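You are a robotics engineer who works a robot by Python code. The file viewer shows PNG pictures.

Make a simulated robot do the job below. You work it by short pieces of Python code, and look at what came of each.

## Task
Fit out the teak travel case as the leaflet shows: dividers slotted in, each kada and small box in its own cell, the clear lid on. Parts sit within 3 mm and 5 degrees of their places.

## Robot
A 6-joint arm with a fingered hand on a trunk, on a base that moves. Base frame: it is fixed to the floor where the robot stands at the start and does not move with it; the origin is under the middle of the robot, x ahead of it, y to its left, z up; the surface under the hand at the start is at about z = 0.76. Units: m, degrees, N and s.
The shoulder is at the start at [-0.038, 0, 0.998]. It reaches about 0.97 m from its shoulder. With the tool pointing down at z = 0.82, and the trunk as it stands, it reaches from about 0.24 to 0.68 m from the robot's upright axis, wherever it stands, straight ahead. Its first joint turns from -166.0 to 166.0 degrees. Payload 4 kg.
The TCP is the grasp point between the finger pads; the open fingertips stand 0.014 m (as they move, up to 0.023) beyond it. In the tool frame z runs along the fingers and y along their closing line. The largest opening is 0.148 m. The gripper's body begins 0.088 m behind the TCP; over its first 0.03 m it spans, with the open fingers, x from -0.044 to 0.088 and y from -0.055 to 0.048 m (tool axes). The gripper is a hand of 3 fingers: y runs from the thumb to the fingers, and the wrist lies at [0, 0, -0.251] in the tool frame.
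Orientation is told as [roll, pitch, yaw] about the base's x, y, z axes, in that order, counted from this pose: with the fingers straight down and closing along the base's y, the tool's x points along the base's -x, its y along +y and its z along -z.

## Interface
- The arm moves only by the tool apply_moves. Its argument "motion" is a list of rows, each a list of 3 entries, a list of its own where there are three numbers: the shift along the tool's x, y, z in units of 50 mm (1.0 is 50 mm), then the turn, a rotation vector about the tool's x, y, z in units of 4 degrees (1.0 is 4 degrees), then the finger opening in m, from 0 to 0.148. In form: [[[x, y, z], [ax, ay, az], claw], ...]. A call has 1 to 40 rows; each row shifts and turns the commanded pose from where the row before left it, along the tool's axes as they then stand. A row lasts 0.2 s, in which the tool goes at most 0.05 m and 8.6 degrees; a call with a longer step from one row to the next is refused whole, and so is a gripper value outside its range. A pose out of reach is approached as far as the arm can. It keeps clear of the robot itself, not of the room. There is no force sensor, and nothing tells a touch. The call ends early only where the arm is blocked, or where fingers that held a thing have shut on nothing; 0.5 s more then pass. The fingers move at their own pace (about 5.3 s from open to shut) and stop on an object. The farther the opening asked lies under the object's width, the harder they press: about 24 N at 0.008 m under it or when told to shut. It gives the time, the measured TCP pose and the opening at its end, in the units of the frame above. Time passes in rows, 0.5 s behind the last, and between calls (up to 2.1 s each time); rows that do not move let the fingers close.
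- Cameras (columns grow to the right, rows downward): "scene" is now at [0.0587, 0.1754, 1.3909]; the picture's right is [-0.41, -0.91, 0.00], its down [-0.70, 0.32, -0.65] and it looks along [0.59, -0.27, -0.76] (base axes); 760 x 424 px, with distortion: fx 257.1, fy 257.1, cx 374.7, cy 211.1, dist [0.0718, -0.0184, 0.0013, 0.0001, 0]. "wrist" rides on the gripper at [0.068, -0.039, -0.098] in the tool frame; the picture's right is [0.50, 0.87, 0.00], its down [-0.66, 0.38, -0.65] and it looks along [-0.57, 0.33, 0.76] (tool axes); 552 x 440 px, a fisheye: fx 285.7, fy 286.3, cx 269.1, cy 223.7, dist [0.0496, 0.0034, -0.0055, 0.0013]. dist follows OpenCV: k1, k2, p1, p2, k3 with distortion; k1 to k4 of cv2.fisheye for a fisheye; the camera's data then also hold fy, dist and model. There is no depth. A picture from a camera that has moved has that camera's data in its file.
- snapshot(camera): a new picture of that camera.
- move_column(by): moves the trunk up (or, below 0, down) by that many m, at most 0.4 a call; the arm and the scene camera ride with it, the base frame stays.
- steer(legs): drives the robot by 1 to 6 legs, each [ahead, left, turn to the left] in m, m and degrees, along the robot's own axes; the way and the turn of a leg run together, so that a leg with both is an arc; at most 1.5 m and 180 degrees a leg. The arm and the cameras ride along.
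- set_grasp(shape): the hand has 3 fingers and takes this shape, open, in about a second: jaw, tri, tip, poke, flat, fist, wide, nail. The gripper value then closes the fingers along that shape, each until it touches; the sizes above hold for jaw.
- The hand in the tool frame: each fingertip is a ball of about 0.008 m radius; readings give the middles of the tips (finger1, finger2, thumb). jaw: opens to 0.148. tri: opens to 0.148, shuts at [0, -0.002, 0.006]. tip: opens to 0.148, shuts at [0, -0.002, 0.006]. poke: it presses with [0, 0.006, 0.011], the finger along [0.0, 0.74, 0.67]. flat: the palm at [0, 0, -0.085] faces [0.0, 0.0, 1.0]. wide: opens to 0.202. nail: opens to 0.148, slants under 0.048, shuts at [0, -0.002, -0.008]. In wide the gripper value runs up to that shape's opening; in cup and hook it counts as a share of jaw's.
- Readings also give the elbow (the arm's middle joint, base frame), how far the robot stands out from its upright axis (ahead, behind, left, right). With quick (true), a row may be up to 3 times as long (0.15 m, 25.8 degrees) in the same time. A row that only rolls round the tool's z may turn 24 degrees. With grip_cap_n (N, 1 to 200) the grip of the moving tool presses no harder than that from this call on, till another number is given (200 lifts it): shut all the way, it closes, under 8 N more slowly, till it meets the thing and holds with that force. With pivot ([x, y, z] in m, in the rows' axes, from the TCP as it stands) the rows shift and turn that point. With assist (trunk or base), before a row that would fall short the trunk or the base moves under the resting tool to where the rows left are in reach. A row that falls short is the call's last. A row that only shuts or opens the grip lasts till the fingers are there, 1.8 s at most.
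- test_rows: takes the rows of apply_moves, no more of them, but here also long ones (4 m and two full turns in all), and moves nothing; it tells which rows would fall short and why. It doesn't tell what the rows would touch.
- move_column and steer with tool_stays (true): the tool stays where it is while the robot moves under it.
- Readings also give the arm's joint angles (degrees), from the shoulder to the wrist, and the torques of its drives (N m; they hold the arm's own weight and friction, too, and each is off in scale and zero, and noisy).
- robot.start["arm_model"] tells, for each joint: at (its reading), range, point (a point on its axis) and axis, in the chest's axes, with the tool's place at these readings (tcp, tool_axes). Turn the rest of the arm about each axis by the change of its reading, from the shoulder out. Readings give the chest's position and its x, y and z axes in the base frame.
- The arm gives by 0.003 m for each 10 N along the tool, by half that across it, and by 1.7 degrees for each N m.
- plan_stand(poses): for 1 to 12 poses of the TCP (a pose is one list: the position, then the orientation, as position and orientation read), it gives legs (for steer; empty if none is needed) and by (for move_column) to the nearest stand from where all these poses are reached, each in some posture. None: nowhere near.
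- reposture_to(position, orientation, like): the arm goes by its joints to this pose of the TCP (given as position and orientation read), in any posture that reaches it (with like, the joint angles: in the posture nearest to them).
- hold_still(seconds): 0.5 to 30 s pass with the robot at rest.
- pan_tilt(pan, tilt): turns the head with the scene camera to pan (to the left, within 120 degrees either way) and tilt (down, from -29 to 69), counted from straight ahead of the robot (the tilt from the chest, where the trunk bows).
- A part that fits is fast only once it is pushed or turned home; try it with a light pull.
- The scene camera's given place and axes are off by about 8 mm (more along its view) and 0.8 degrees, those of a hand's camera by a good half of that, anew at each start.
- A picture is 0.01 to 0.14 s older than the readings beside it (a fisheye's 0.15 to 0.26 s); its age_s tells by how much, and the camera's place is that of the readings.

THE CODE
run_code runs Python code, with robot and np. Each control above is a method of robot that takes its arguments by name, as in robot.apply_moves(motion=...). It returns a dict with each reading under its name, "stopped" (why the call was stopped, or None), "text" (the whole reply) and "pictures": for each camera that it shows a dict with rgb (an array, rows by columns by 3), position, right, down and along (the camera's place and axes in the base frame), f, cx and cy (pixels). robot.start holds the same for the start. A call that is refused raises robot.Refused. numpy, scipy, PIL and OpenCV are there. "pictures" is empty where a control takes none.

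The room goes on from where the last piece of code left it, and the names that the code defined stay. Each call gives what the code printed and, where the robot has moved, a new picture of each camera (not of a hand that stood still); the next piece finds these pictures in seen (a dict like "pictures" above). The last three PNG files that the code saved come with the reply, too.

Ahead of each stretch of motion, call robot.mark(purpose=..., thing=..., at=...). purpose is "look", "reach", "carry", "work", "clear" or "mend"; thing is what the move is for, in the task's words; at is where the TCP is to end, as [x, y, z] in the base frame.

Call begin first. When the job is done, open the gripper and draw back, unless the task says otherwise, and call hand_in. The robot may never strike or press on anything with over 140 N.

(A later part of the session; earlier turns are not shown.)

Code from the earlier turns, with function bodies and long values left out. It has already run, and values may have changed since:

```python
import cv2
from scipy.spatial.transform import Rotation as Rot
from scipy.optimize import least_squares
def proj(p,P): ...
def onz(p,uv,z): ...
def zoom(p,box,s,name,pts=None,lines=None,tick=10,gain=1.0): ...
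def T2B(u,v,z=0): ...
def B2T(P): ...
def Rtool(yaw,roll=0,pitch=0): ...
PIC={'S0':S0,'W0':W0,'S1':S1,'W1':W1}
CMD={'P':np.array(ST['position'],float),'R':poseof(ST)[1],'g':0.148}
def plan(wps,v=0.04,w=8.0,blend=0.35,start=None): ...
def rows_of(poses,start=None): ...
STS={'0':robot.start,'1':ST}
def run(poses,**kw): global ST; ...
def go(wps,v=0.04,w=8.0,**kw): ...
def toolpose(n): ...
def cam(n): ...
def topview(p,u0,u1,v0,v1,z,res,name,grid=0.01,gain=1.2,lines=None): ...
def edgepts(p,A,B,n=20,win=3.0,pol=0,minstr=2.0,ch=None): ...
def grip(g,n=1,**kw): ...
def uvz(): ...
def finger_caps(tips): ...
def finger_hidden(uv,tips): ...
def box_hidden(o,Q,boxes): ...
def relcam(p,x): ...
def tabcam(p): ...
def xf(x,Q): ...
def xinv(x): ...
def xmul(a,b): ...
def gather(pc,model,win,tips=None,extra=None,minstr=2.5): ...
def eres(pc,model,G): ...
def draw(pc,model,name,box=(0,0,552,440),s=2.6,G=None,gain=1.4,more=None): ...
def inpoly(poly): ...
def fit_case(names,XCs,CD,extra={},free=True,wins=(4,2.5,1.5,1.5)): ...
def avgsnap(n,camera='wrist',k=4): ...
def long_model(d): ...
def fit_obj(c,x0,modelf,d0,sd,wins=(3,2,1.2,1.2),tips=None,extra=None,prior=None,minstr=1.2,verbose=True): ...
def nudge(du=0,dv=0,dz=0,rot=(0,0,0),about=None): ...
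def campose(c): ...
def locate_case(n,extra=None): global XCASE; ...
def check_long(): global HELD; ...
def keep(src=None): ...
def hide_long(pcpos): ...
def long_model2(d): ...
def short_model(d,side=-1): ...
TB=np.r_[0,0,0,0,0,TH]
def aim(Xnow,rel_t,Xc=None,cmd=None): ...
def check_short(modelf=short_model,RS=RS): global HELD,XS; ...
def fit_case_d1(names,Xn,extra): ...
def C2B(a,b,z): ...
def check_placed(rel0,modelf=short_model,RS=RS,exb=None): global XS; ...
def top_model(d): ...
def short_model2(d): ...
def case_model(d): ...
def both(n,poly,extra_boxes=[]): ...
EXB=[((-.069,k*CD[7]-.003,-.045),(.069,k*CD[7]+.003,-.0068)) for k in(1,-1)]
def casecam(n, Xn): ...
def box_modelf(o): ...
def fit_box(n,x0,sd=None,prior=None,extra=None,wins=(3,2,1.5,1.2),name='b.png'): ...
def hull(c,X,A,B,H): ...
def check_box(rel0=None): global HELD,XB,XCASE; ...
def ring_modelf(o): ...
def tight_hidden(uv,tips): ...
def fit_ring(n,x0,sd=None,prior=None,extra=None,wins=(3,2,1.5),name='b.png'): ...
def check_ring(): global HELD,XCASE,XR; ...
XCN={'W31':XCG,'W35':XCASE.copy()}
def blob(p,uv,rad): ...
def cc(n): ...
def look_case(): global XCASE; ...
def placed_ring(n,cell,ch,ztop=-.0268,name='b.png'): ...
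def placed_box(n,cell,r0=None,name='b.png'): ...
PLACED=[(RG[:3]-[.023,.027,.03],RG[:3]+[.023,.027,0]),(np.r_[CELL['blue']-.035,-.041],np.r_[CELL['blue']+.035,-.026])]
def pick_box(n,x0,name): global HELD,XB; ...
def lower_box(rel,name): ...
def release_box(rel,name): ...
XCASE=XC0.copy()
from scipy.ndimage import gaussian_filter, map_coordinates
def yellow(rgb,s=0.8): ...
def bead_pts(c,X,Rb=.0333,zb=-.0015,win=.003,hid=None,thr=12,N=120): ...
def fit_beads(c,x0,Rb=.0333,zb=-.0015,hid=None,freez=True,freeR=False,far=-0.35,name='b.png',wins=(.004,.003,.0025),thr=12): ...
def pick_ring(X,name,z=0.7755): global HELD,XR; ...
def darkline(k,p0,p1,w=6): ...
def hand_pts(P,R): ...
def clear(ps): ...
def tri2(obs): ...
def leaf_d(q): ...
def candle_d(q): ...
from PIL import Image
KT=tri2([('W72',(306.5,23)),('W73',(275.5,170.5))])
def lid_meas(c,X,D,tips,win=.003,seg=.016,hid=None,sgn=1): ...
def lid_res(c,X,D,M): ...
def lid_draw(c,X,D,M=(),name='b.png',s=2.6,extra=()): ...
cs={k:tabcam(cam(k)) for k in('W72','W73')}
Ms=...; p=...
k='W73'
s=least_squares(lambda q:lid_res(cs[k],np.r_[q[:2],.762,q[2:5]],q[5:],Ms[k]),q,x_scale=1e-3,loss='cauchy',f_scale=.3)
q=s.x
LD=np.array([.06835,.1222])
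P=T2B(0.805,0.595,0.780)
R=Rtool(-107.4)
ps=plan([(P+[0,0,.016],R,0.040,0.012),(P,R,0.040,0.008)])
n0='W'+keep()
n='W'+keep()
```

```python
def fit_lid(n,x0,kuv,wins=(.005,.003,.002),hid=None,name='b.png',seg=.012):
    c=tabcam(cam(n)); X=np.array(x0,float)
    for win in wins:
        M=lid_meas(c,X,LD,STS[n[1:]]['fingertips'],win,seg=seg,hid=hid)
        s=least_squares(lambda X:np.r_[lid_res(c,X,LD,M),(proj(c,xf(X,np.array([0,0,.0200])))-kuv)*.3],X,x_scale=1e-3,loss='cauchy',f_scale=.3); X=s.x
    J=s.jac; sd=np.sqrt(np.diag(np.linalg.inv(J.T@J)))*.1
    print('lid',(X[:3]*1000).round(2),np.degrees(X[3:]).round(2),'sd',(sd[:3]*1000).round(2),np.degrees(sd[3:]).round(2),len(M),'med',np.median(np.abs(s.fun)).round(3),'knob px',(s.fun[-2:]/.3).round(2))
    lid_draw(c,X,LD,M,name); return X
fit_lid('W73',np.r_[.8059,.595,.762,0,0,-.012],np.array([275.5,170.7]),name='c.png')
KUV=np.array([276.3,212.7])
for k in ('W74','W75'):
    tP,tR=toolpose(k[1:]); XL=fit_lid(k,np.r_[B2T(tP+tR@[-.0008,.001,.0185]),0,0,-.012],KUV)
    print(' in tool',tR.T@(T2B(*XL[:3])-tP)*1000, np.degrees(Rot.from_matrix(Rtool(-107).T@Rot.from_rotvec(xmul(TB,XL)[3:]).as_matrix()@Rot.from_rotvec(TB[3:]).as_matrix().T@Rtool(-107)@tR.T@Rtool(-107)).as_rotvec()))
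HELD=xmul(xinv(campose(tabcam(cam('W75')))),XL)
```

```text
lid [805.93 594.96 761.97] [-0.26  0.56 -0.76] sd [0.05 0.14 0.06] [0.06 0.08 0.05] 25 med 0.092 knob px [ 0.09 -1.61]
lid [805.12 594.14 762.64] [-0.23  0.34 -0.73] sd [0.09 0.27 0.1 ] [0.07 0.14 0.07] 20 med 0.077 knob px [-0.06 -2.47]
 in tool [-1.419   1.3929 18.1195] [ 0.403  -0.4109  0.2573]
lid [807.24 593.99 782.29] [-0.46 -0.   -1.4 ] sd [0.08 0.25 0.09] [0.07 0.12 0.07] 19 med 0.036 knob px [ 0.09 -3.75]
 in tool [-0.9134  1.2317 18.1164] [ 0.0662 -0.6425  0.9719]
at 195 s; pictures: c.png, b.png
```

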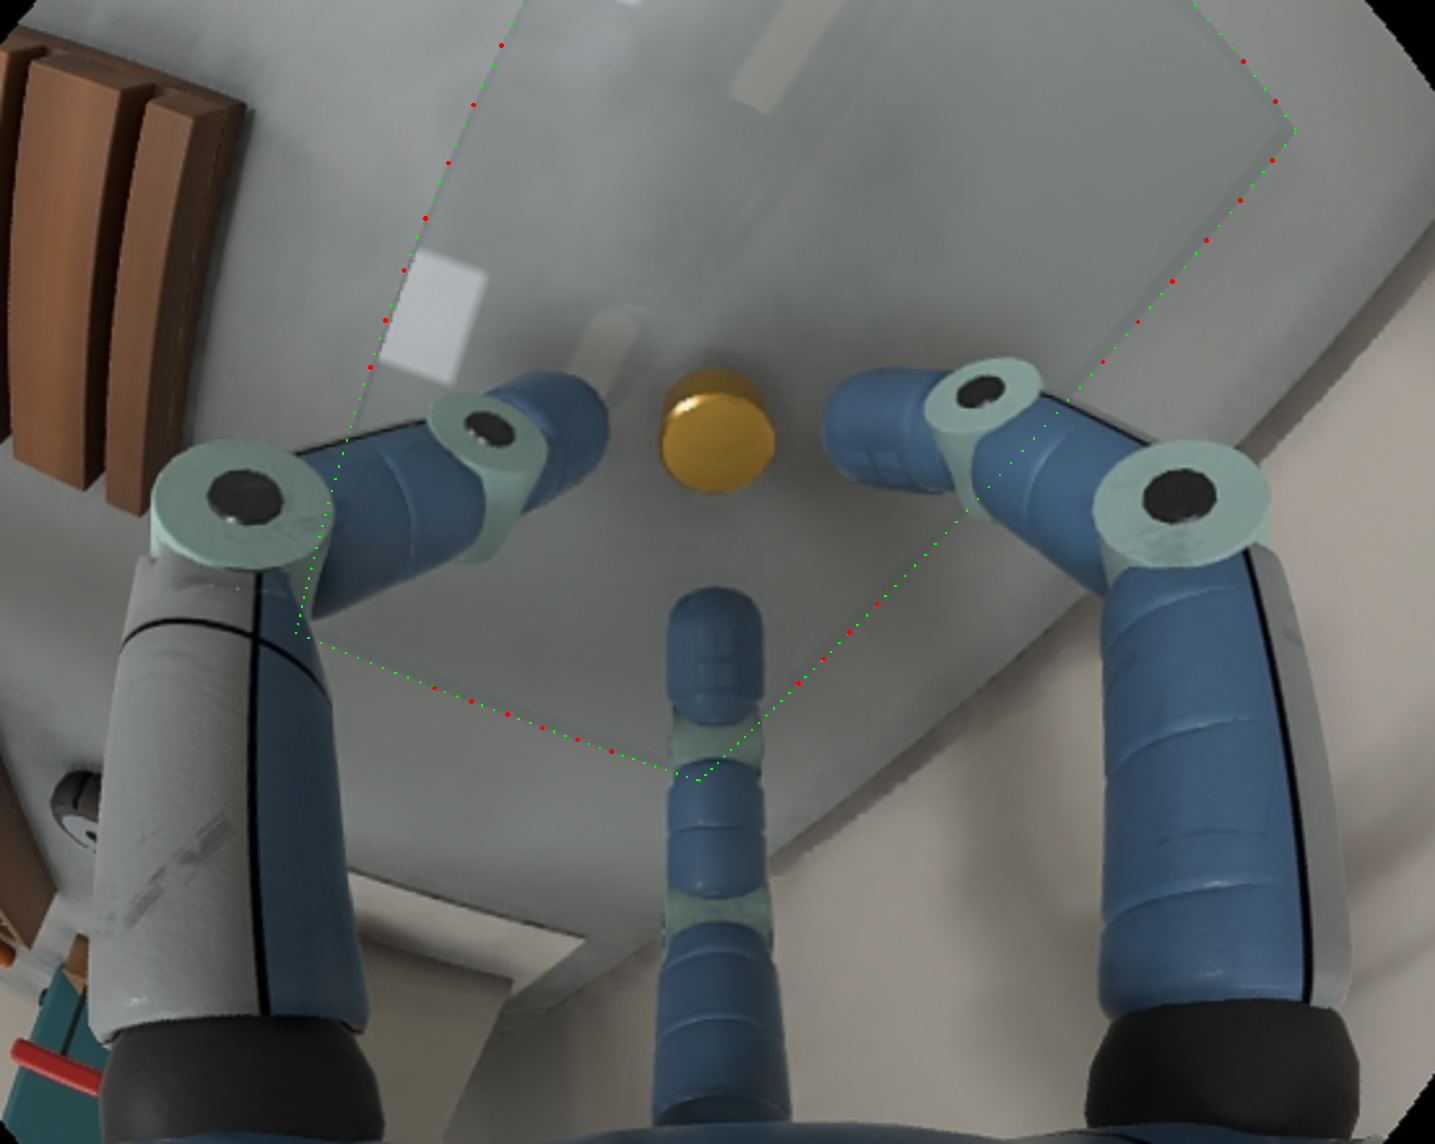

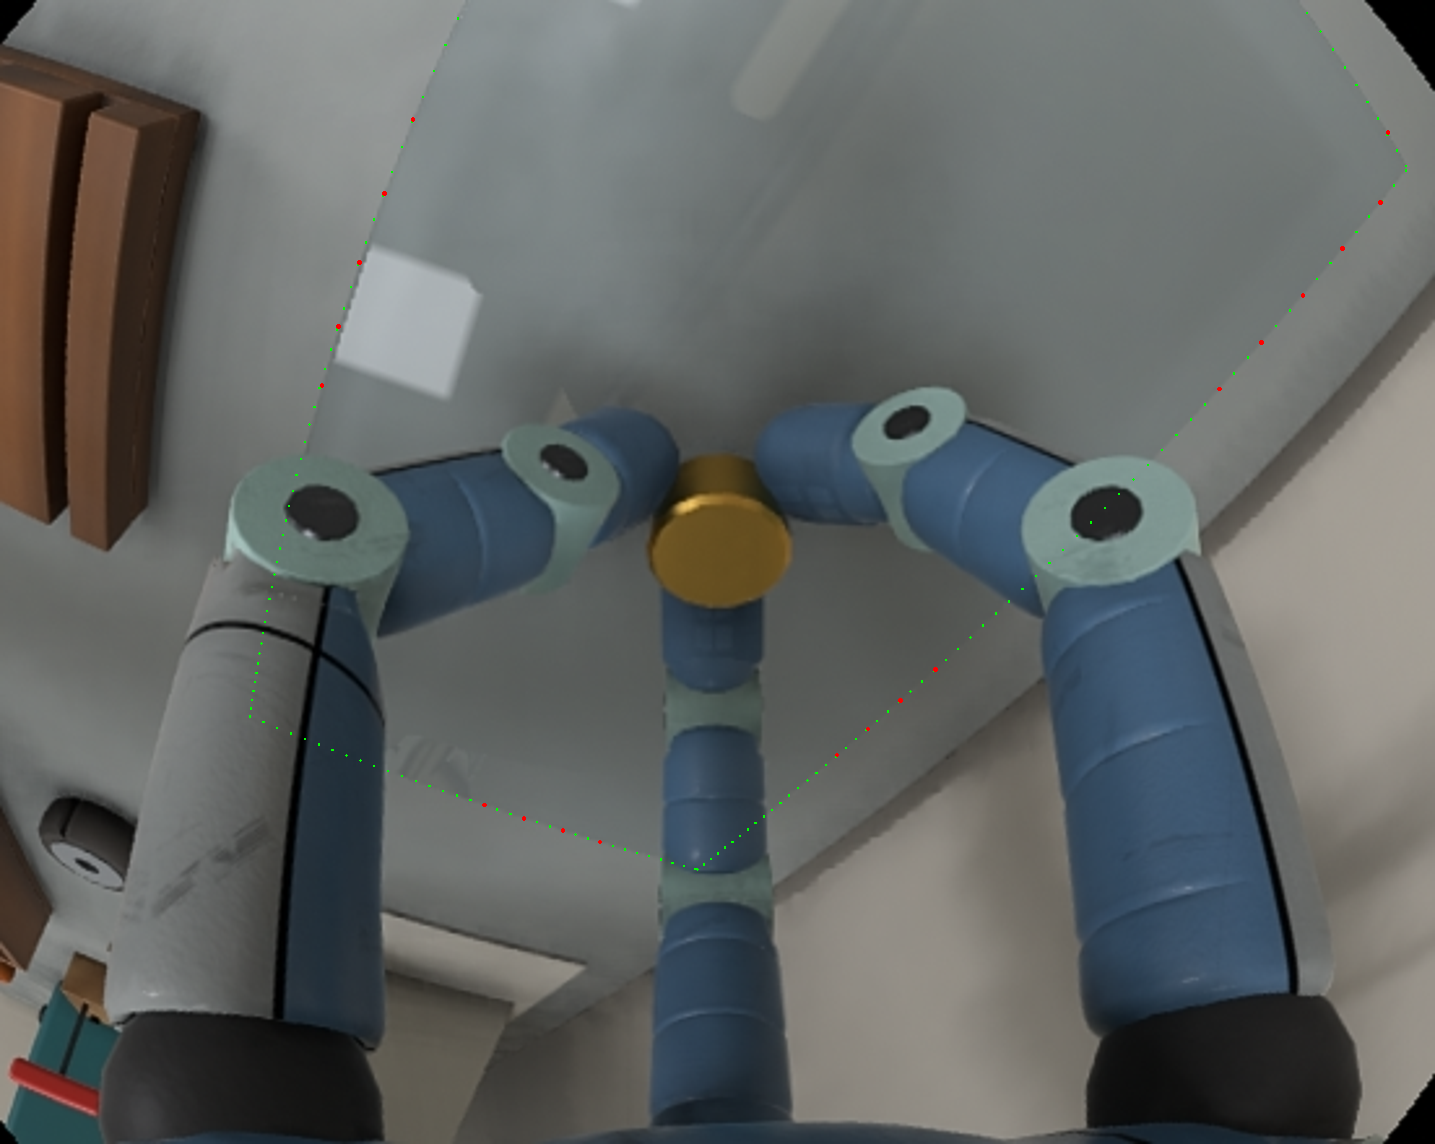

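```python
def lid_pts(P,R):
    E=[(sx*.1222,y) for sx in(1,-1) for y in np.linspace(-.069,.069,12)]+[(x,sy*.069) for sy in(1,-1) for x in np.linspace(-.122,.122,20)]
    return [B2T(P+R@np.array([x,y,.022])) for x,y in E]
PH=C2B(-1.2,0.9,30); Rl=Rtool(-106.25)
ps=plan([(T2B(0.79,0.582,0.842),None,None,0.02),(T2B(0.662,0.47,0.89),Rl,None,0.03),(T2B(0.637,0.30,0.89),Rl,None,0.03),(T2B(0.52,0.23,0.868),Rl,None,0.028),(PH+[0,0,.006],Rl,None,0.013),(PH,Rl,None,0.004)])
ps+=[ps[-1]]
print(len(ps),min(leaf_d(q) for P,R,g in ps for q in lid_pts(P,R)),min(candle_d(q) for P,R,g in ps for q in lid_pts(P,R)),min(candle_d(q)-s for P,R,g in ps for q,s in hand_pts(P,R)),robot.test_rows(motion=rows_of(ps))['text'])
assert min(min(leaf_d(q),candle_d(q)) for P,R,g in ps for q in lid_pts(P,R))>.025
run(ps)
n=look_case(); avgsnap(n,k=10); c=tabcam(cam(n)); XL=xmul(campose(c),HELD); rel=xmul(xinv(XCASE),XL); print(rel[:3]*1000,np.degrees(rel[3:]))
lid_draw(c,XL,LD); zoom(PIC[n],(0,0,552,440),2.6,'c.png')
```

```text
26 0.03304123416329824 0.04036691523429278 0.051049393196689274 every row is in reach
fingertips at the last pose, as now bent (base frame): [[0.563, 0.079, 0.832], [0.555, 0.051, 0.832], [0.536, 0.072, 0.832]]
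t 200.8 stop None uvz [0.5075 0.2246 0.8368] ori [-0.2, 0.2, -106.4] gap 0.0196 err mm [-1.  -1.1  0.1] deg [ 0.25  0.14 -0.15]
  q [35.4, 11.8, 0.0, 120.2, 10.5, 39.3, -43.7] tq [2.2, -15.35, 0.6, -6.92, 0.12, -0.14, -0.02] tips [[0.0141, 0.0082, 0.0051], [-0.0142, 0.0083, 0.0044], [-0.0006, -0.0159, 0.0043]]
kept 76
W76 [511.7 223.1 806.8] [ 0.02  0.51 -0.21] 144 med 0.12
 tcp [-4.1  1.7 30. ] tips [[4.0, 15.9, 25.0], [4.4, -12.4, 25.6], [-19.9, 0.9, 25.5]]
[-2.7119  0.8721 11.8484] [-0.4583 -0.3593 -0.1877]
at 201 s; pictures: scene, wrist, a.png, b.png, c.png
```

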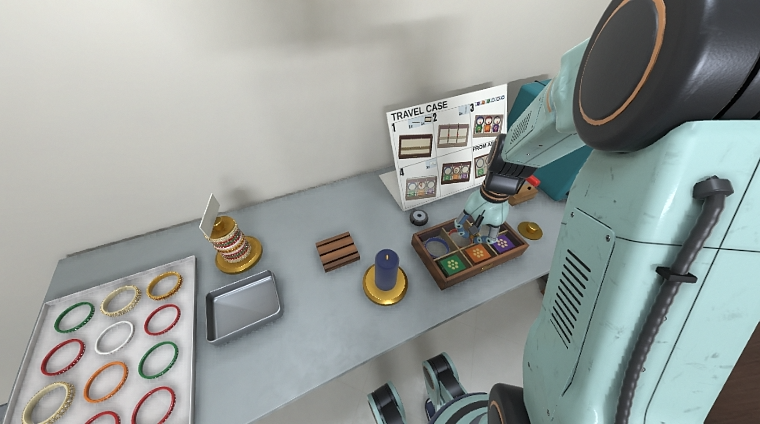

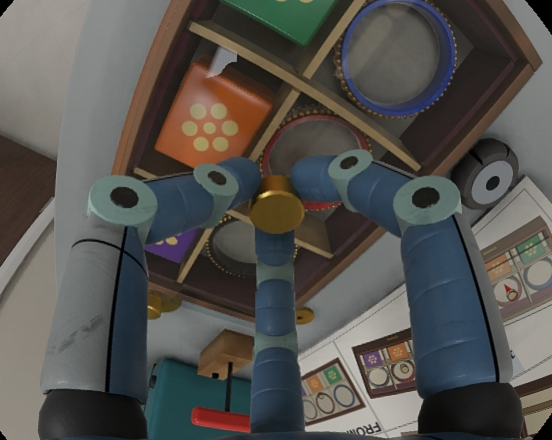

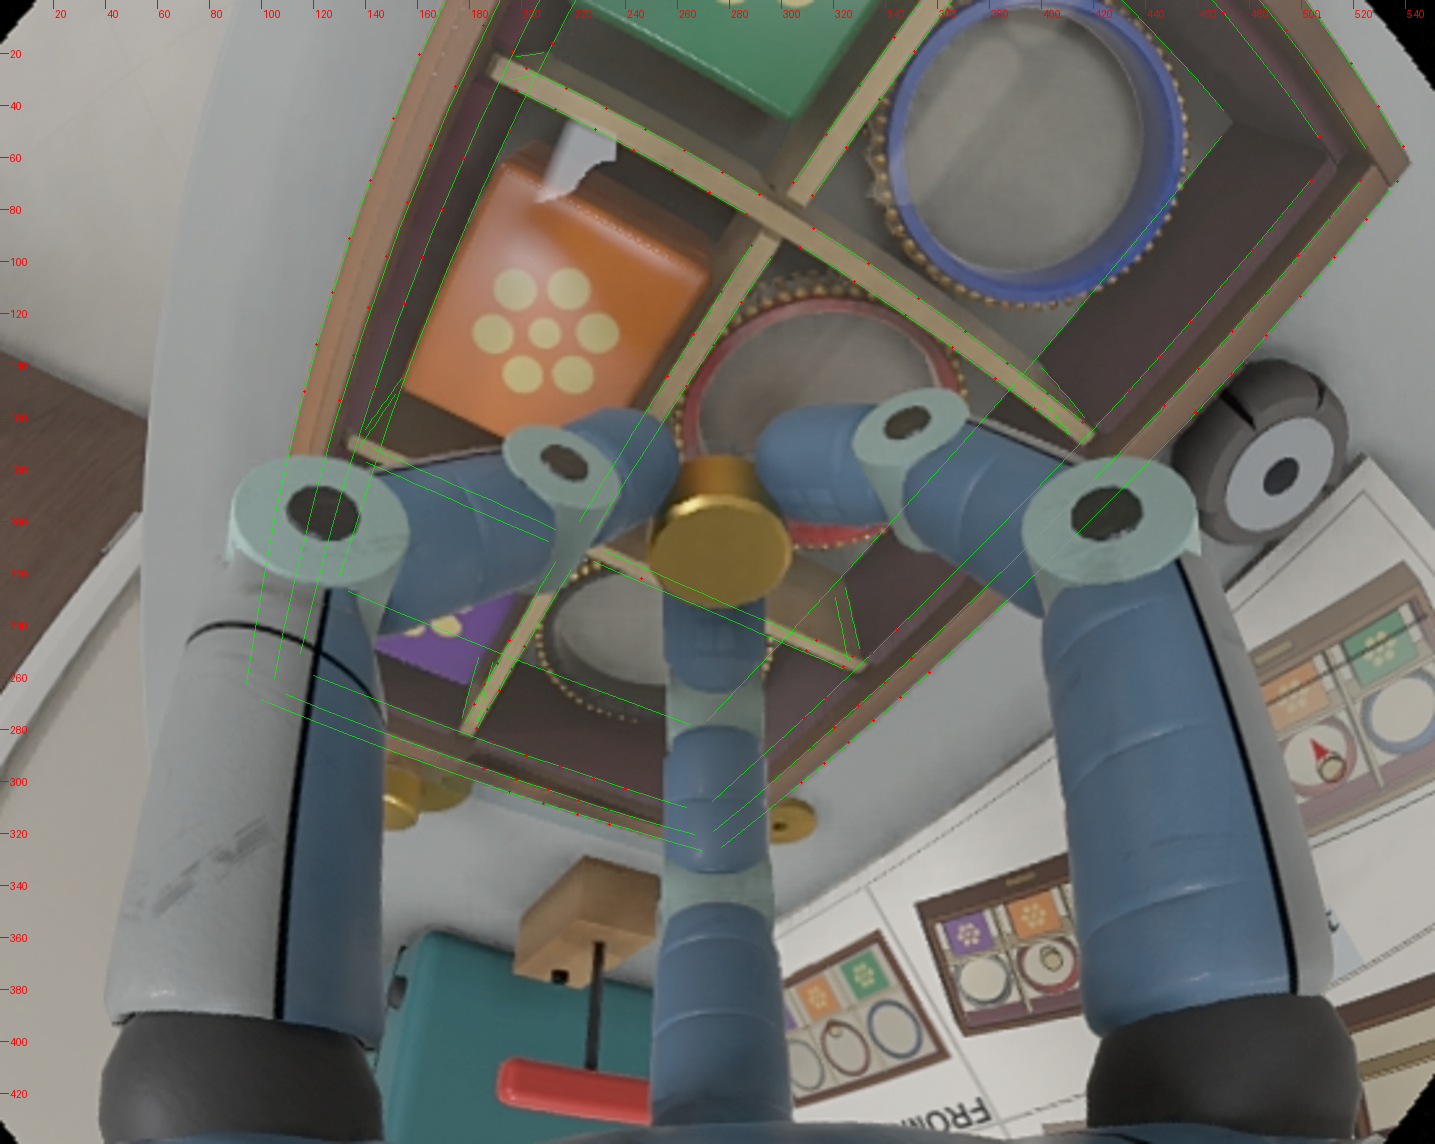

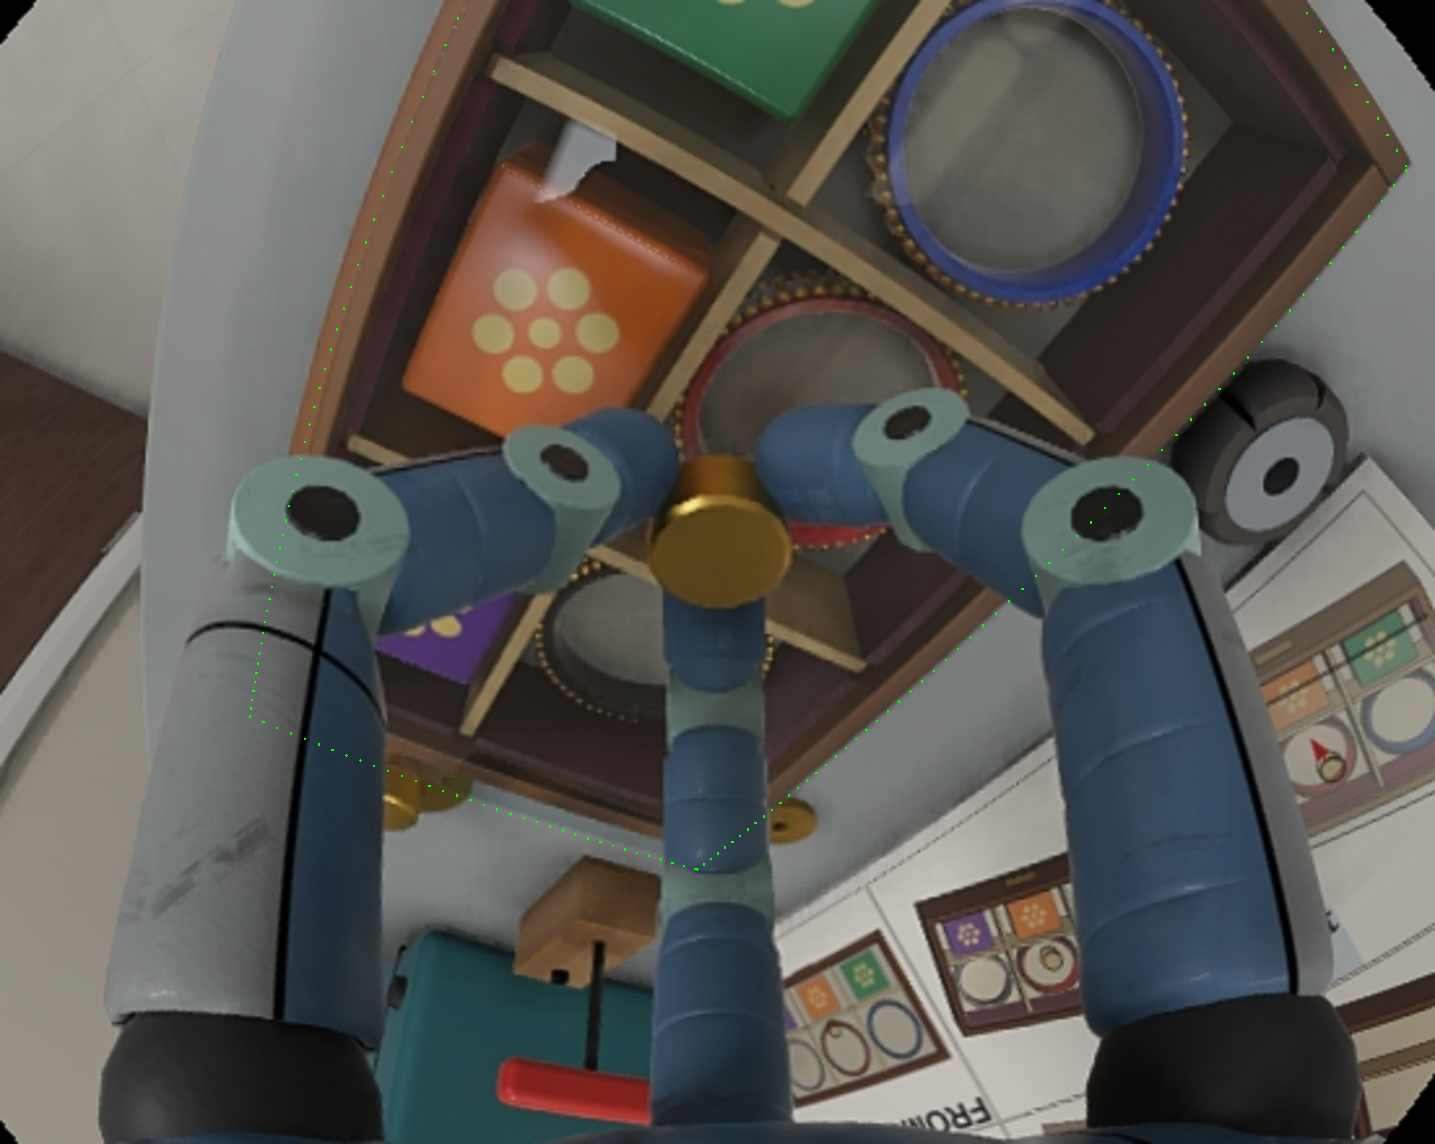

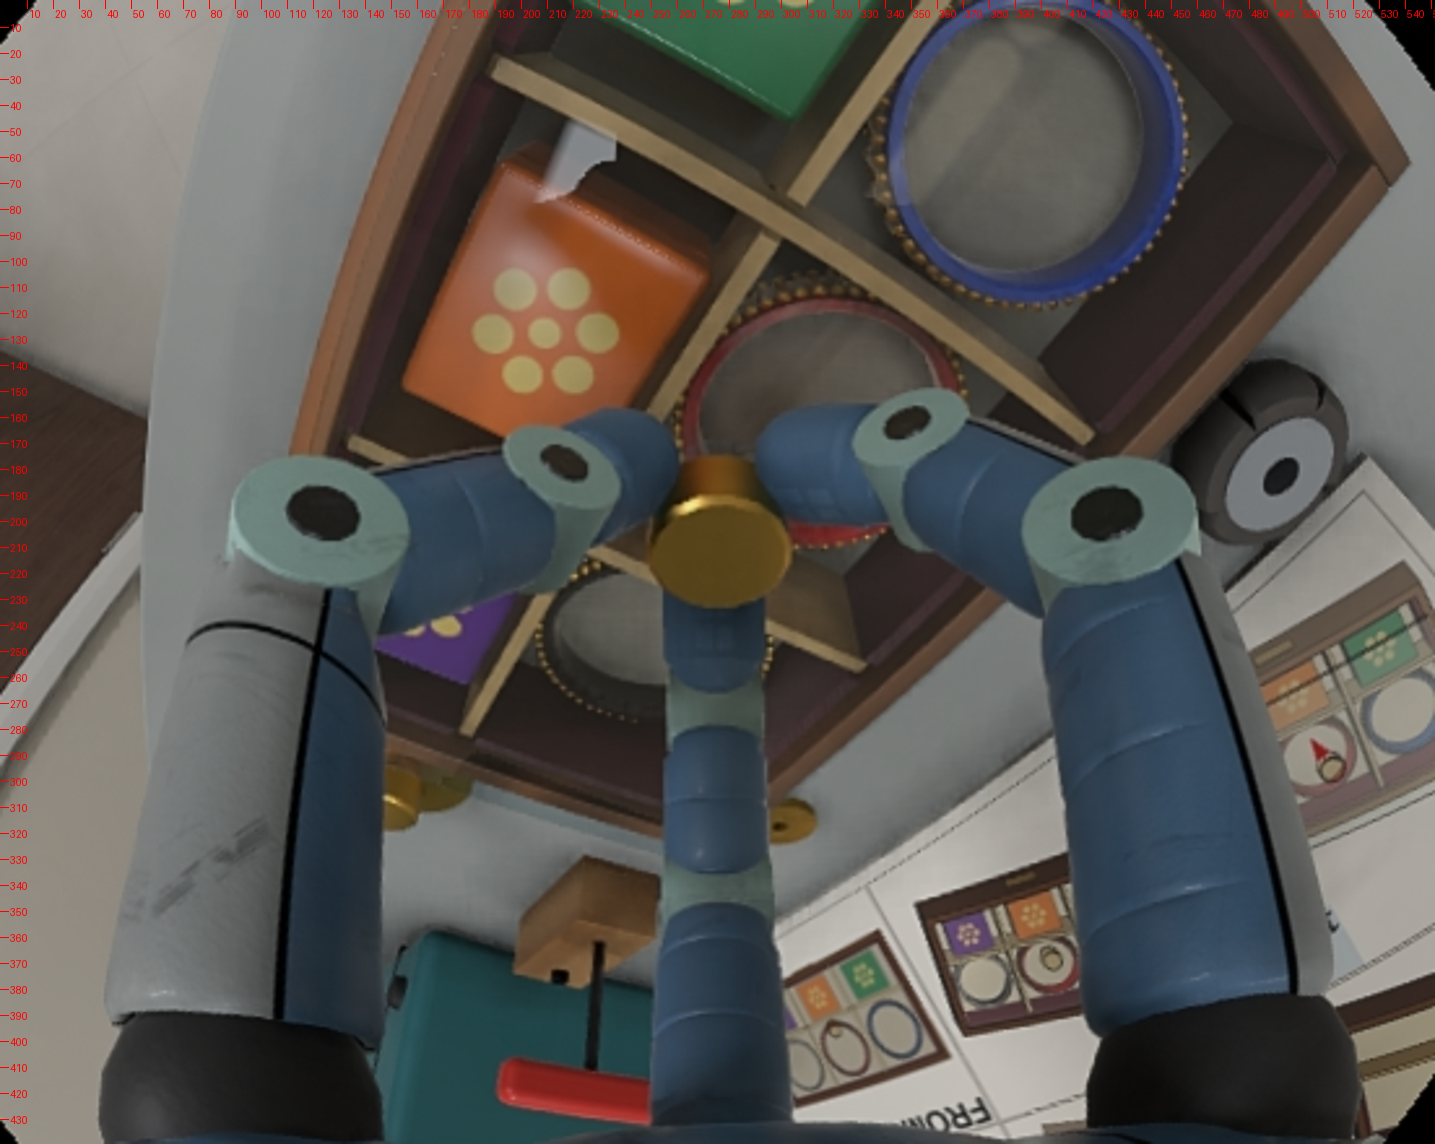

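```python
def strips(c,X,D,name='a.png',w=.010,marks=(0,),gain=1.5):
    from PIL import ImageDraw
    rows=[]; ts=np.linspace(-.135,.135,1350); os_=np.linspace(w,-w,241)
    for ax,sg in((0,1),(0,-1),(1,1),(1,-1)):
        Q=np.zeros((len(os_),len(ts),3)); Q[...,ax]=sg*(D[ax]+os_)[:,None]; Q[...,1-ax]=-ts[None]
        uv=proj(c,xf(X,Q.reshape(-1,3))).reshape(len(os_),len(ts),2).astype(np.float32)
        im=np.clip(cv2.remap(c['rgb'],uv[...,0],uv[...,1],cv2.INTER_CUBIC).astype(float)*gain,0,255).astype(np.uint8)
        for m in marks: im[int(round((w-m)/(2*w)*240)),np.arange(1350)%50<6]=(0,255,0)
        for m in np.arange(-w,w,.001): im[int(round((w-m)/(2*w)*240)),:8]=(255,0,0)
        im[-2:]=255; rows.append(im)
    I=Image.fromarray(np.vstack(rows)); d=ImageDraw.Draw(I)
    for i,t in enumerate(('far','near','left','right')): d.text((12,i*241+3),t+' (outward is up)',fill='yellow')
    I.save(name)
strips(c,XL,LD)
```

```text
at 201 s; pictures: a.png
```

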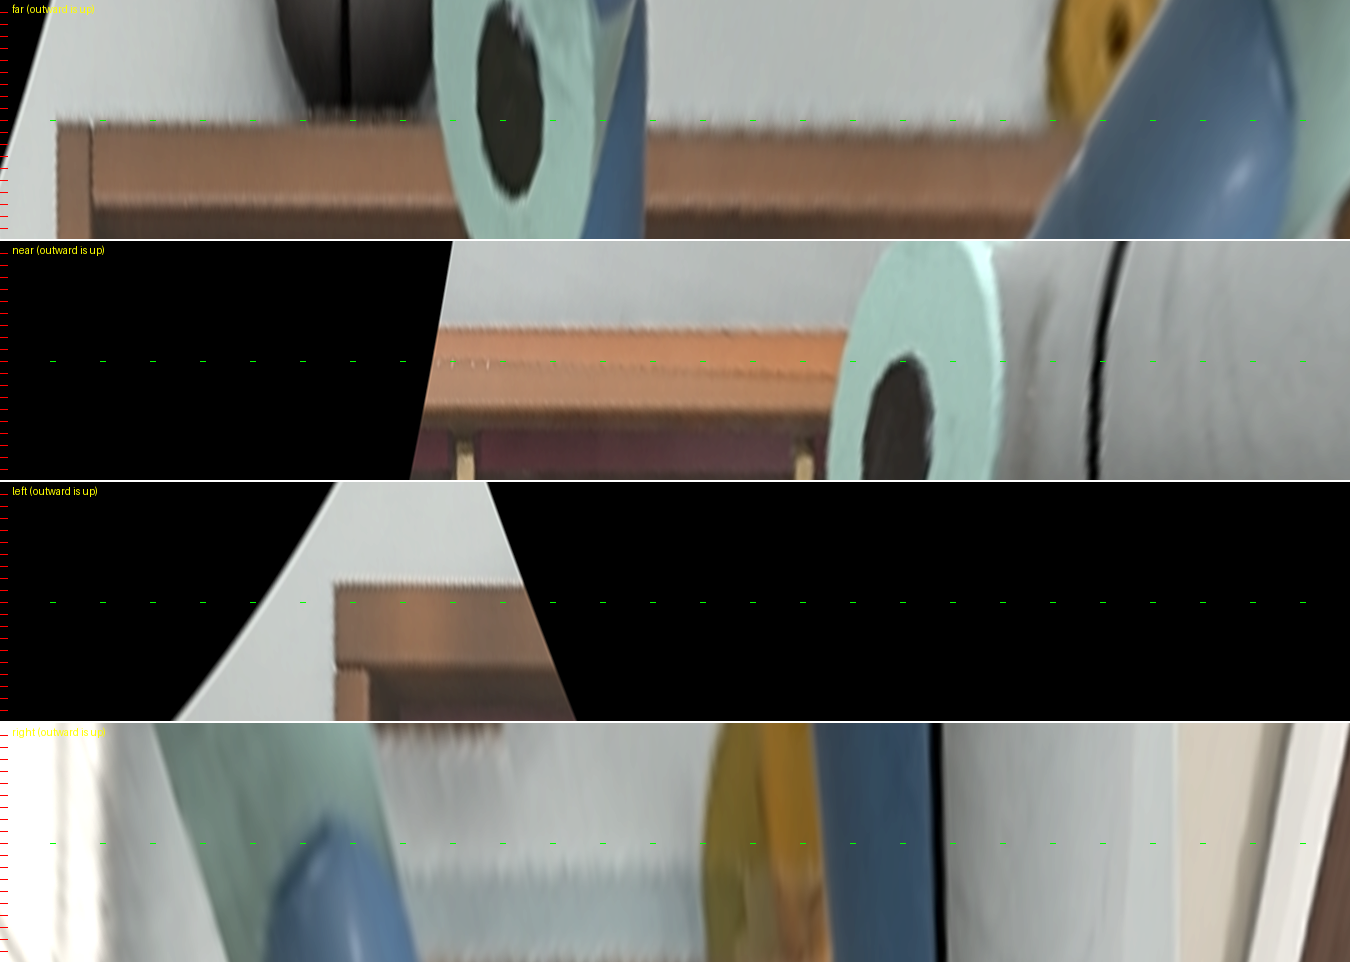

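```python
def strips2(c,X,D,name='a.png',w=.006,k=3):
    rows=[]; ts=np.linspace(-.135,.135,1350); os_=np.linspace(w,-w,241); f=c['rgb'].astype(np.float32)
    for ax,sg in((0,1),(0,-1),(1,1),(1,-1)):
        Q=np.zeros((len(os_),len(ts),3)); Q[...,ax]=sg*(D[ax]+os_)[:,None]; Q[...,1-ax]=-ts[None]
        uv=proj(c,xf(X,Q.reshape(-1,3))).reshape(len(os_),len(ts),2).astype(np.float32)
        im=cv2.remap(f,uv[...,0],uv[...,1],cv2.INTER_CUBIC); im=gaussian_filter(im,(3,14,0)); g=-np.gradient(im,axis=0)
        im=np.clip(128+g*60*k,0,255).astype(np.uint8); im[120,np.arange(1350)%50<6]=(0,255,0)
        for m in np.arange(-w,w,.001): im[int(round((w-m)/(2*w)*240)),:8]=(255,0,0)
        im[-2:]=255; rows.append(im)
    Image.fromarray(np.vstack(rows)).save(name)
strips2(c,XL,LD); c5=tabcam(cam('W75')); strips2(c5,xmul(campose(c5),HELD),LD,'b.png')
```

```text
at 201 s; pictures: a.png, b.png
```

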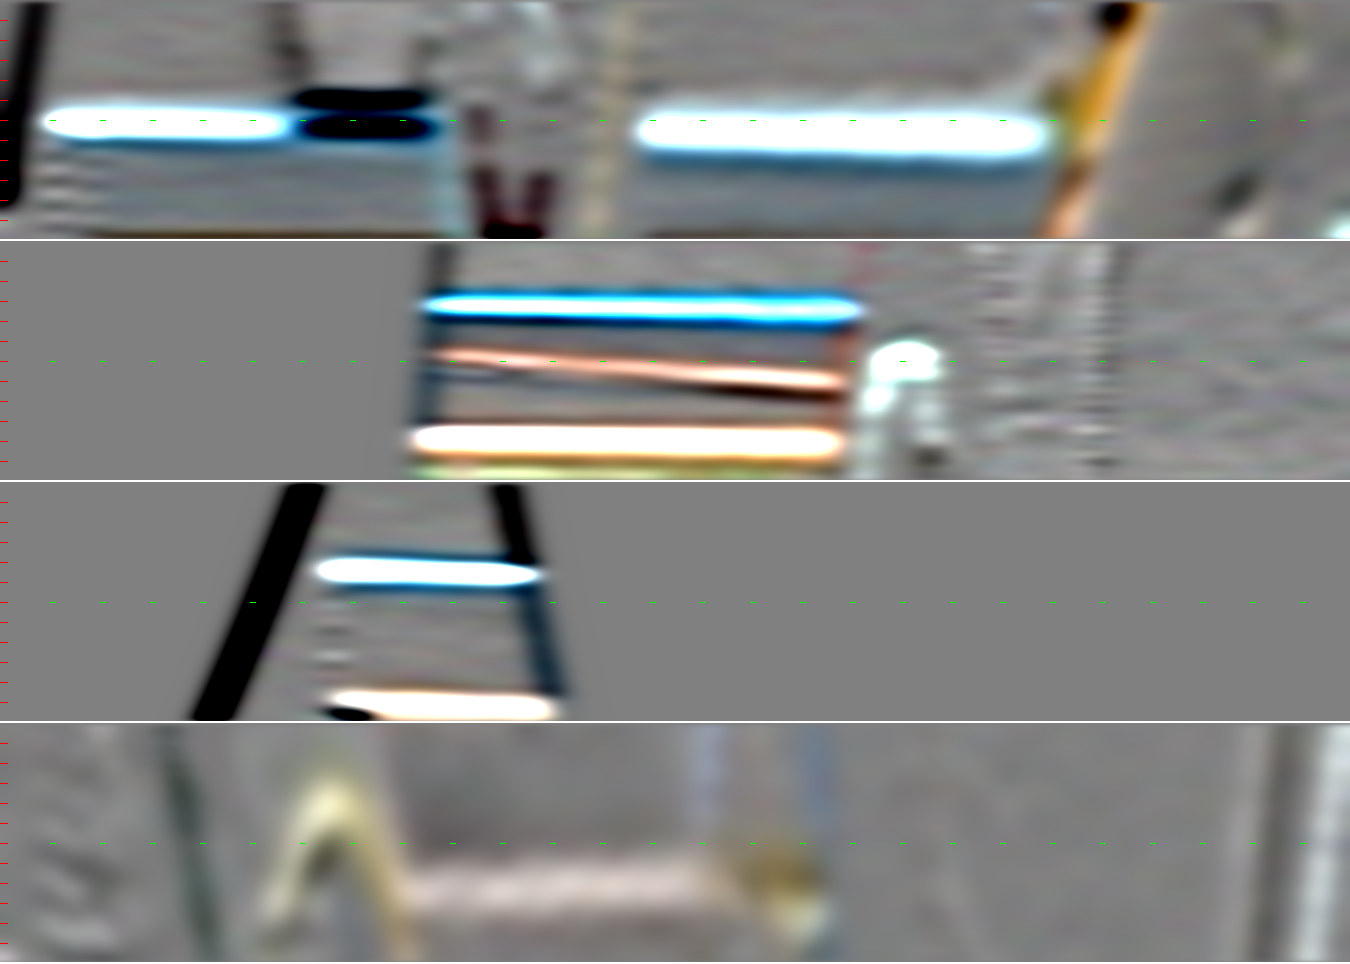

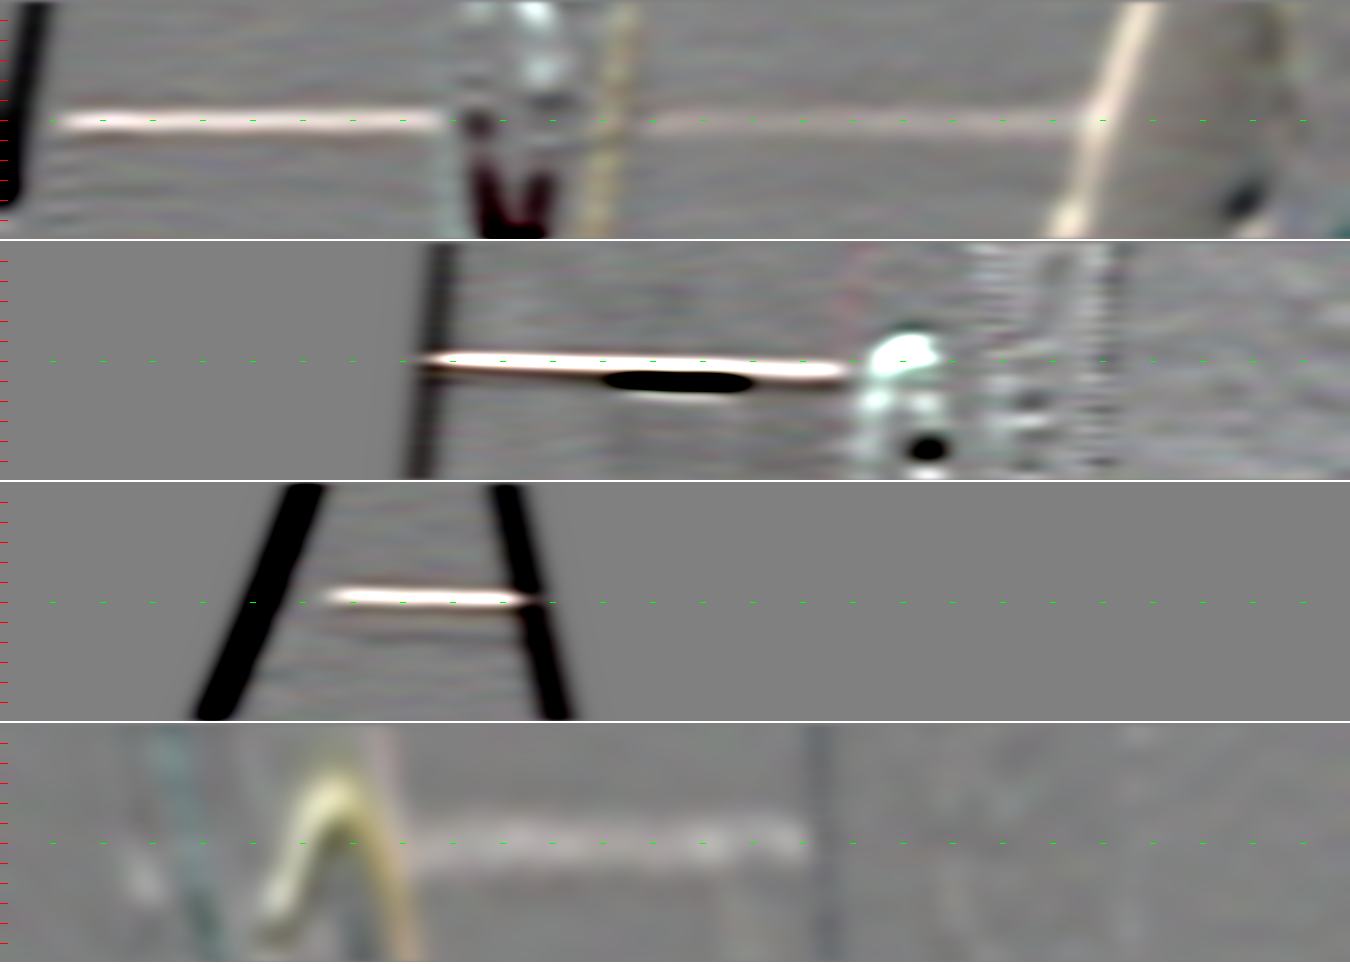

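```python
def knob_pts(c,X,H=.0212,Rk=.011):
    f=c['rgb'].astype(float); Y=gaussian_filter(f[...,0]-f[...,2],.6); out=[]; o=relcam(c,X)['position']; a0=np.arctan2(-o[1],-o[0]); rs=np.linspace(-.002,.002,41)
    for a in a0+np.radians(np.linspace(-85,85,24)):
        uv=proj(c,xf(X,(Rk+rs)[:,None]*np.array([np.cos(a),np.sin(a),0])+[0,0,H])); p=map_coordinates(Y,[uv[:,1],uv[:,0]],order=3); i=gaussian_filter(np.gradient(p),1.5).argmin(); out.append(uv[i])
    return np.array(out)
def knob_res(c,X,K,H,Rk):
    Q=onz(relcam(c,X),K,H); return (np.hypot(Q[:,0],Q[:,1])-Rk)*1000
def strip_meas(c,X,items,ch=np.array([1,0,0.]),win=.0006,seg=.010):
    """items: (edge, t mm, offset guess mm, sign)"""
    E=dict(far=(0,1),near=(0,-1),left=(1,1),right=(1,-1)); im=c['rgb'].astype(float)@ch; out=[]
    for e,t,o0,sgn in items:
        ax,sg=E[e]; t/=1000; os_=o0/1000+np.arange(-.002,.00201,.00005); ts=t+np.linspace(-seg/2,seg/2,25); Q=np.zeros((len(os_),25,3)); Q[...,ax]=sg*(LD[ax]+os_)[:,None]; Q[...,1-ax]=ts[None]
        uv=proj(c,xf(X,Q.reshape(-1,3))); p=map_coordinates(im,[uv[:,1],uv[:,0]],order=3).reshape(len(os_),-1).mean(1); g=gaussian_filter(np.gradient(p),7 if e=='right' else 3)*sgn; g[np.abs(os_-o0/1000)>win]=-9; i=g.argmax()
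        q=np.zeros(3); q[ax]=sg*(LD[ax]+os_[i]); q[1-ax]=t; out.append((ax,sg,t,proj(c,xf(X,q)),round(os_[i]*1000,2)))
    return out
ks=['W73','W74','W75']; cs={k:tabcam(cam(k)) for k in ks}; X0={'W73':np.r_[.8059,.595,.762,np.radians([-.26,.56,-.76])],'W74':np.r_[.8051,.5941,.7626,np.radians([-.23,.34,-.73])],'W75':xmul(campose(c5),HELD)}
Ms={k:lid_meas(cs[k],X0[k],LD,STS[k[1:]]['fingertips'],.0015,seg=.008) for k in ks}; Ks={k:knob_pts(cs[k],X0[k]) for k in ks}
def rr(p): return np.concatenate([np.r_[lid_res(cs[k],p[6*i:6*i+6],[LD[0],p[18]],Ms[k]),.6*knob_res(cs[k],p[6*i:6*i+6],Ks[k],p[19],p[20])] for i,k in enumerate(ks)])
s=least_squares(rr,np.r_[np.concatenate([X0[k] for k in ks]),LD[1],.0212,.011],x_scale=1e-3,loss='cauchy',f_scale=.3); p=s.x
for i,k in enumerate(ks): print(k,(p[6*i:6*i+3]*1000).round(2),np.degrees(p[6*i+3:6*i+6]).round(2),[(m[0],m[1],int(m[2]*1000),round(r,2)) for m,r in zip(Ms[k],lid_res(cs[k],p[6*i:6*i+6],[LD[0],p[18]],Ms[k]).tolist())])
print(p[18:]*1000,np.median(np.abs(s.fun)))
M6=strip_meas(c,XL,[('near',t,.3+(t-44)*.0165,1) for t in(40,30,20,10,0,-10,-20,-27)]+[('far',t,1.05,-1) for t in(67,57)]+[('right',t,-2.2,1) for t in(45,35,25,15,5)]); print([m[4] for m in M6])
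KH,KR=p[19:]; LD2=np.array([LD[0],p[18]])
def solve_lid(c,X,M,prior=None):
    K=knob_pts(c,X,KH,KR); X1=X.copy()
    s=least_squares(lambda X:np.r_[lid_res(c,X,LD2,M),.6*knob_res(c,X,K,KH,KR),(X-X1)/(np.r_[.003,.003,.0005,.03,.03,.03] if prior is None else prior)*.1],X,x_scale=1e-3,loss='cauchy',f_scale=.3); X=s.x
    sd=np.sqrt(np.diag(np.linalg.inv(s.jac.T@s.jac)))*.1; rel=xmul(xinv(XCASE),X)
    print('lid in case',(rel[:3]*1000).round(2),np.degrees(rel[3:]).round(2),'sd',(sd[:3]*1000).round(2),np.degrees(sd[3:]).round(2),'res',s.fun[:len(M)].round(2)); return X,rel
H5=xmul(xinv(campose(c5)),p[12:18]); print(xmul(xinv(XCASE),xmul(campose(c),H5)))
XL6,rel=solve_lid(c,xmul(campose(c),H5),M6)
```

```text
W73 [805.9  594.73 761.61] [-0.2   0.31 -0.74] [(0, 1, -67, -0.1), (0, 1, -59, 0.09), (0, 1, -51, 0.09), (0, 1, -43, 0.09), (0, 1, -35, -0.02), (0, 1, -27, 0.08), (0, 1, -19, -0.02), (0, 1, 51, 0.14), (0, 1, 59, 0.14), (0, 1, 67, 0.03), (0, 1, 75, 0.03), (0, 1, 83, 0.02), (0, 1, 91, -0.08), (0, 1, 99, 0.12), (0, 1, 107, -0.09), (0, 1, 115, -0.09), (0, -1, -35, -0.24), (0, -1, -27, 0.06), (0, -1, -19, 0.26), (0, -1, -11, 0.25), (0, -1, -3, 0.25), (0, -1, 3, -0.06), (0, -1, 11, -0.06), (0, -1, 19, 0.03), (0, -1, 27, 0.03), (0, -1, 35, 0.02), (0, -1, 43, 0.02), (1, 1, 38, -0.15), (1, 1, 46, -0.06), (1, 1, 53, -0.08), (1, 1, 61, 0.0), (1, -1, -30, -0.3), (1, -1, -23, 0.27), (1, -1, -15, 0.33), (1, -1, -7, -0.11), (1, -1, 0, 0.05), (1, -1, 7, 0.01), (1, -1, 15, -0.03), (1, -1, 23, -0.07), (1, -1, 30, -0.01), (1, -1, 38, -0.15)]
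W74 [805.01 594.5  762.53] [-0.25  0.2  -0.78] [(0, 1, -67, 0.14), (0, 1, -59, 0.04), (0, 1, -51, -0.06), (0, 1, -43, -0.17), (0, 1, -35, -0.07), (0, 1, -27, -0.18), (0, 1, -19, -0.08), (0, 1, 59, 0.07), (0, 1, 67, 0.07), (0, 1, 75, 0.06), (0, 1, 83, 0.06), (0, 1, 91, 0.05), (0, 1, 99, -0.05), (0, 1, 107, -0.06), (0, 1, 115, -0.06), (0, -1, -19, -0.25), (0, -1, -11, -0.15), (0, -1, -3, 0.06), (0, -1, 3, 0.07), (0, -1, 11, -0.02), (0, -1, 19, -0.12), (0, -1, 27, -0.01), (0, -1, 35, -0.0), (0, -1, 43, 0.01), (1, 1, 46, -0.01), (1, 1, 53, 0.08), (1, 1, 61, 0.08), (1, -1, 0, -0.08), (1, -1, 7, 0.08), (1, -1, 15, 0.35), (1, -1, 23, 0.01), (1, -1, 30, 0.07), (1, -1, 38, -0.16)]
W75 [807.35 593.67 782.31] [-0.28  0.16 -1.28] [(0, 1, -59, 0.01), (0, 1, -51, -0.1), (0, 1, -43, -0.0), (0, 1, -35, -0.01), (0, 1, -27, -0.02), (0, 1, -19, -0.02), (0, 1, -11, -0.03), (0, 1, 59, 0.02), (0, 1, 67, 0.01), (0, 1, 75, 0.01), (0, 1, 83, -0.0), (0, 1, 91, -0.01), (0, 1, 99, -0.01), (0, 1, 107, -0.02), (0, 1, 115, -0.03), (0, -1, -19, -0.19), (0, -1, -11, -0.01), (0, -1, -3, 0.07), (0, -1, 3, 0.04), (0, -1, 11, 0.02), (0, -1, 19, -0.1), (0, -1, 27, -0.03), (0, -1, 35, 0.05), (1, 1, 46, 0.03), (1, 1, 53, 0.03), (1, 1, 61, 0.03), (1, -1, 0, -0.19), (1, -1, 7, -0.14), (1, -1, 15, 0.12), (1, -1, 23, 0.07), (1, -1, 30, 0.33), (1, -1, 38, -0.02)]
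[122.5414  21.8157  10.6772] 0.04496840480129865
[np.float64(0.23), np.float64(0.02), np.float64(-0.1), np.float64(-0.26), np.float64(-0.48), np.float64(-0.64), np.float64(-0.81), np.float64(-0.92), np.float64(1.0), np.float64(0.95), np.float64(-2.4), np.float64(-2.4), np.float64(-2.15), np.float64(-2.1), np.float64(-2.0)]
[-0.0026  0.0006  0.0119 -0.005  -0.0033 -0.0011]
lid in case [-2.33  0.6  11.97] [ 0.38 -0.66  0.56] sd [0.03 0.08 0.06] [0.02 0.08 0.09] res [-0.01 -0.05  0.01  0.01 -0.03 -0.02 -0.02 -0.01  0.06  0.02 -0.11 -0.15  0.06  0.07  0.13]
at 201 s; pictures: none, as the robot has not moved
```

```python
LD=LD2; XL=XL6; HELD=xmul(xinv(campose(c)),XL)
P,R=aim(XL,np.r_[0,0,.0065,0,0,0]); print(B2T(P-CMD['P'])*1000)
ps=plan([(P,R,None,0.003)]); run(ps+[ps[-1]])
def see_lid():
    global n,c,XL,XCASE
    n='W'+keep(); avgsnap(n,k=10); G=locate_case(n,both(n,None,EXB+PLACED)); XCN[n]=XCASE.copy(); c=tabcam(cam(n)); XL=xmul(campose(c),HELD); rel=xmul(xinv(XCASE),XL); print('if unslipped',(rel[:3]*1000).round(2),np.degrees(rel[3:]).round(2))
    strips(c,XL,LD,'a.png',w=.006); strips2(c,XL,LD,'b.png')
see_lid()
```

```text
[ 2.502  -0.4802 -5.4951]
t 201.9 stop None uvz [0.5104 0.226  0.8308] ori [-0.4, -0.2, -107.0] gap 0.0196 err mm [-0.6  0.8 -0.4] deg [ 0.09 -0.31 -0.19]
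  q [34.7, 12.7, 0.0, 119.9, 9.7, 38.6, -41.9] tq [2.15, -15.55, 0.61, -6.72, 0.19, -0.09, 0.03] tips [[0.0141, 0.0082, 0.0051], [-0.0142, 0.0083, 0.0044], [-0.0006, -0.0159, 0.0043]]
kept 77
W77 [511.9 223.6 806.9] [ 0.03  0.51 -0.71] 141 med 0.12
if unslipped [0.25 0.89 6.28] [-0.03 -0.35  0.49]
at 202 s; pictures: scene, wrist, a.png, b.png
```

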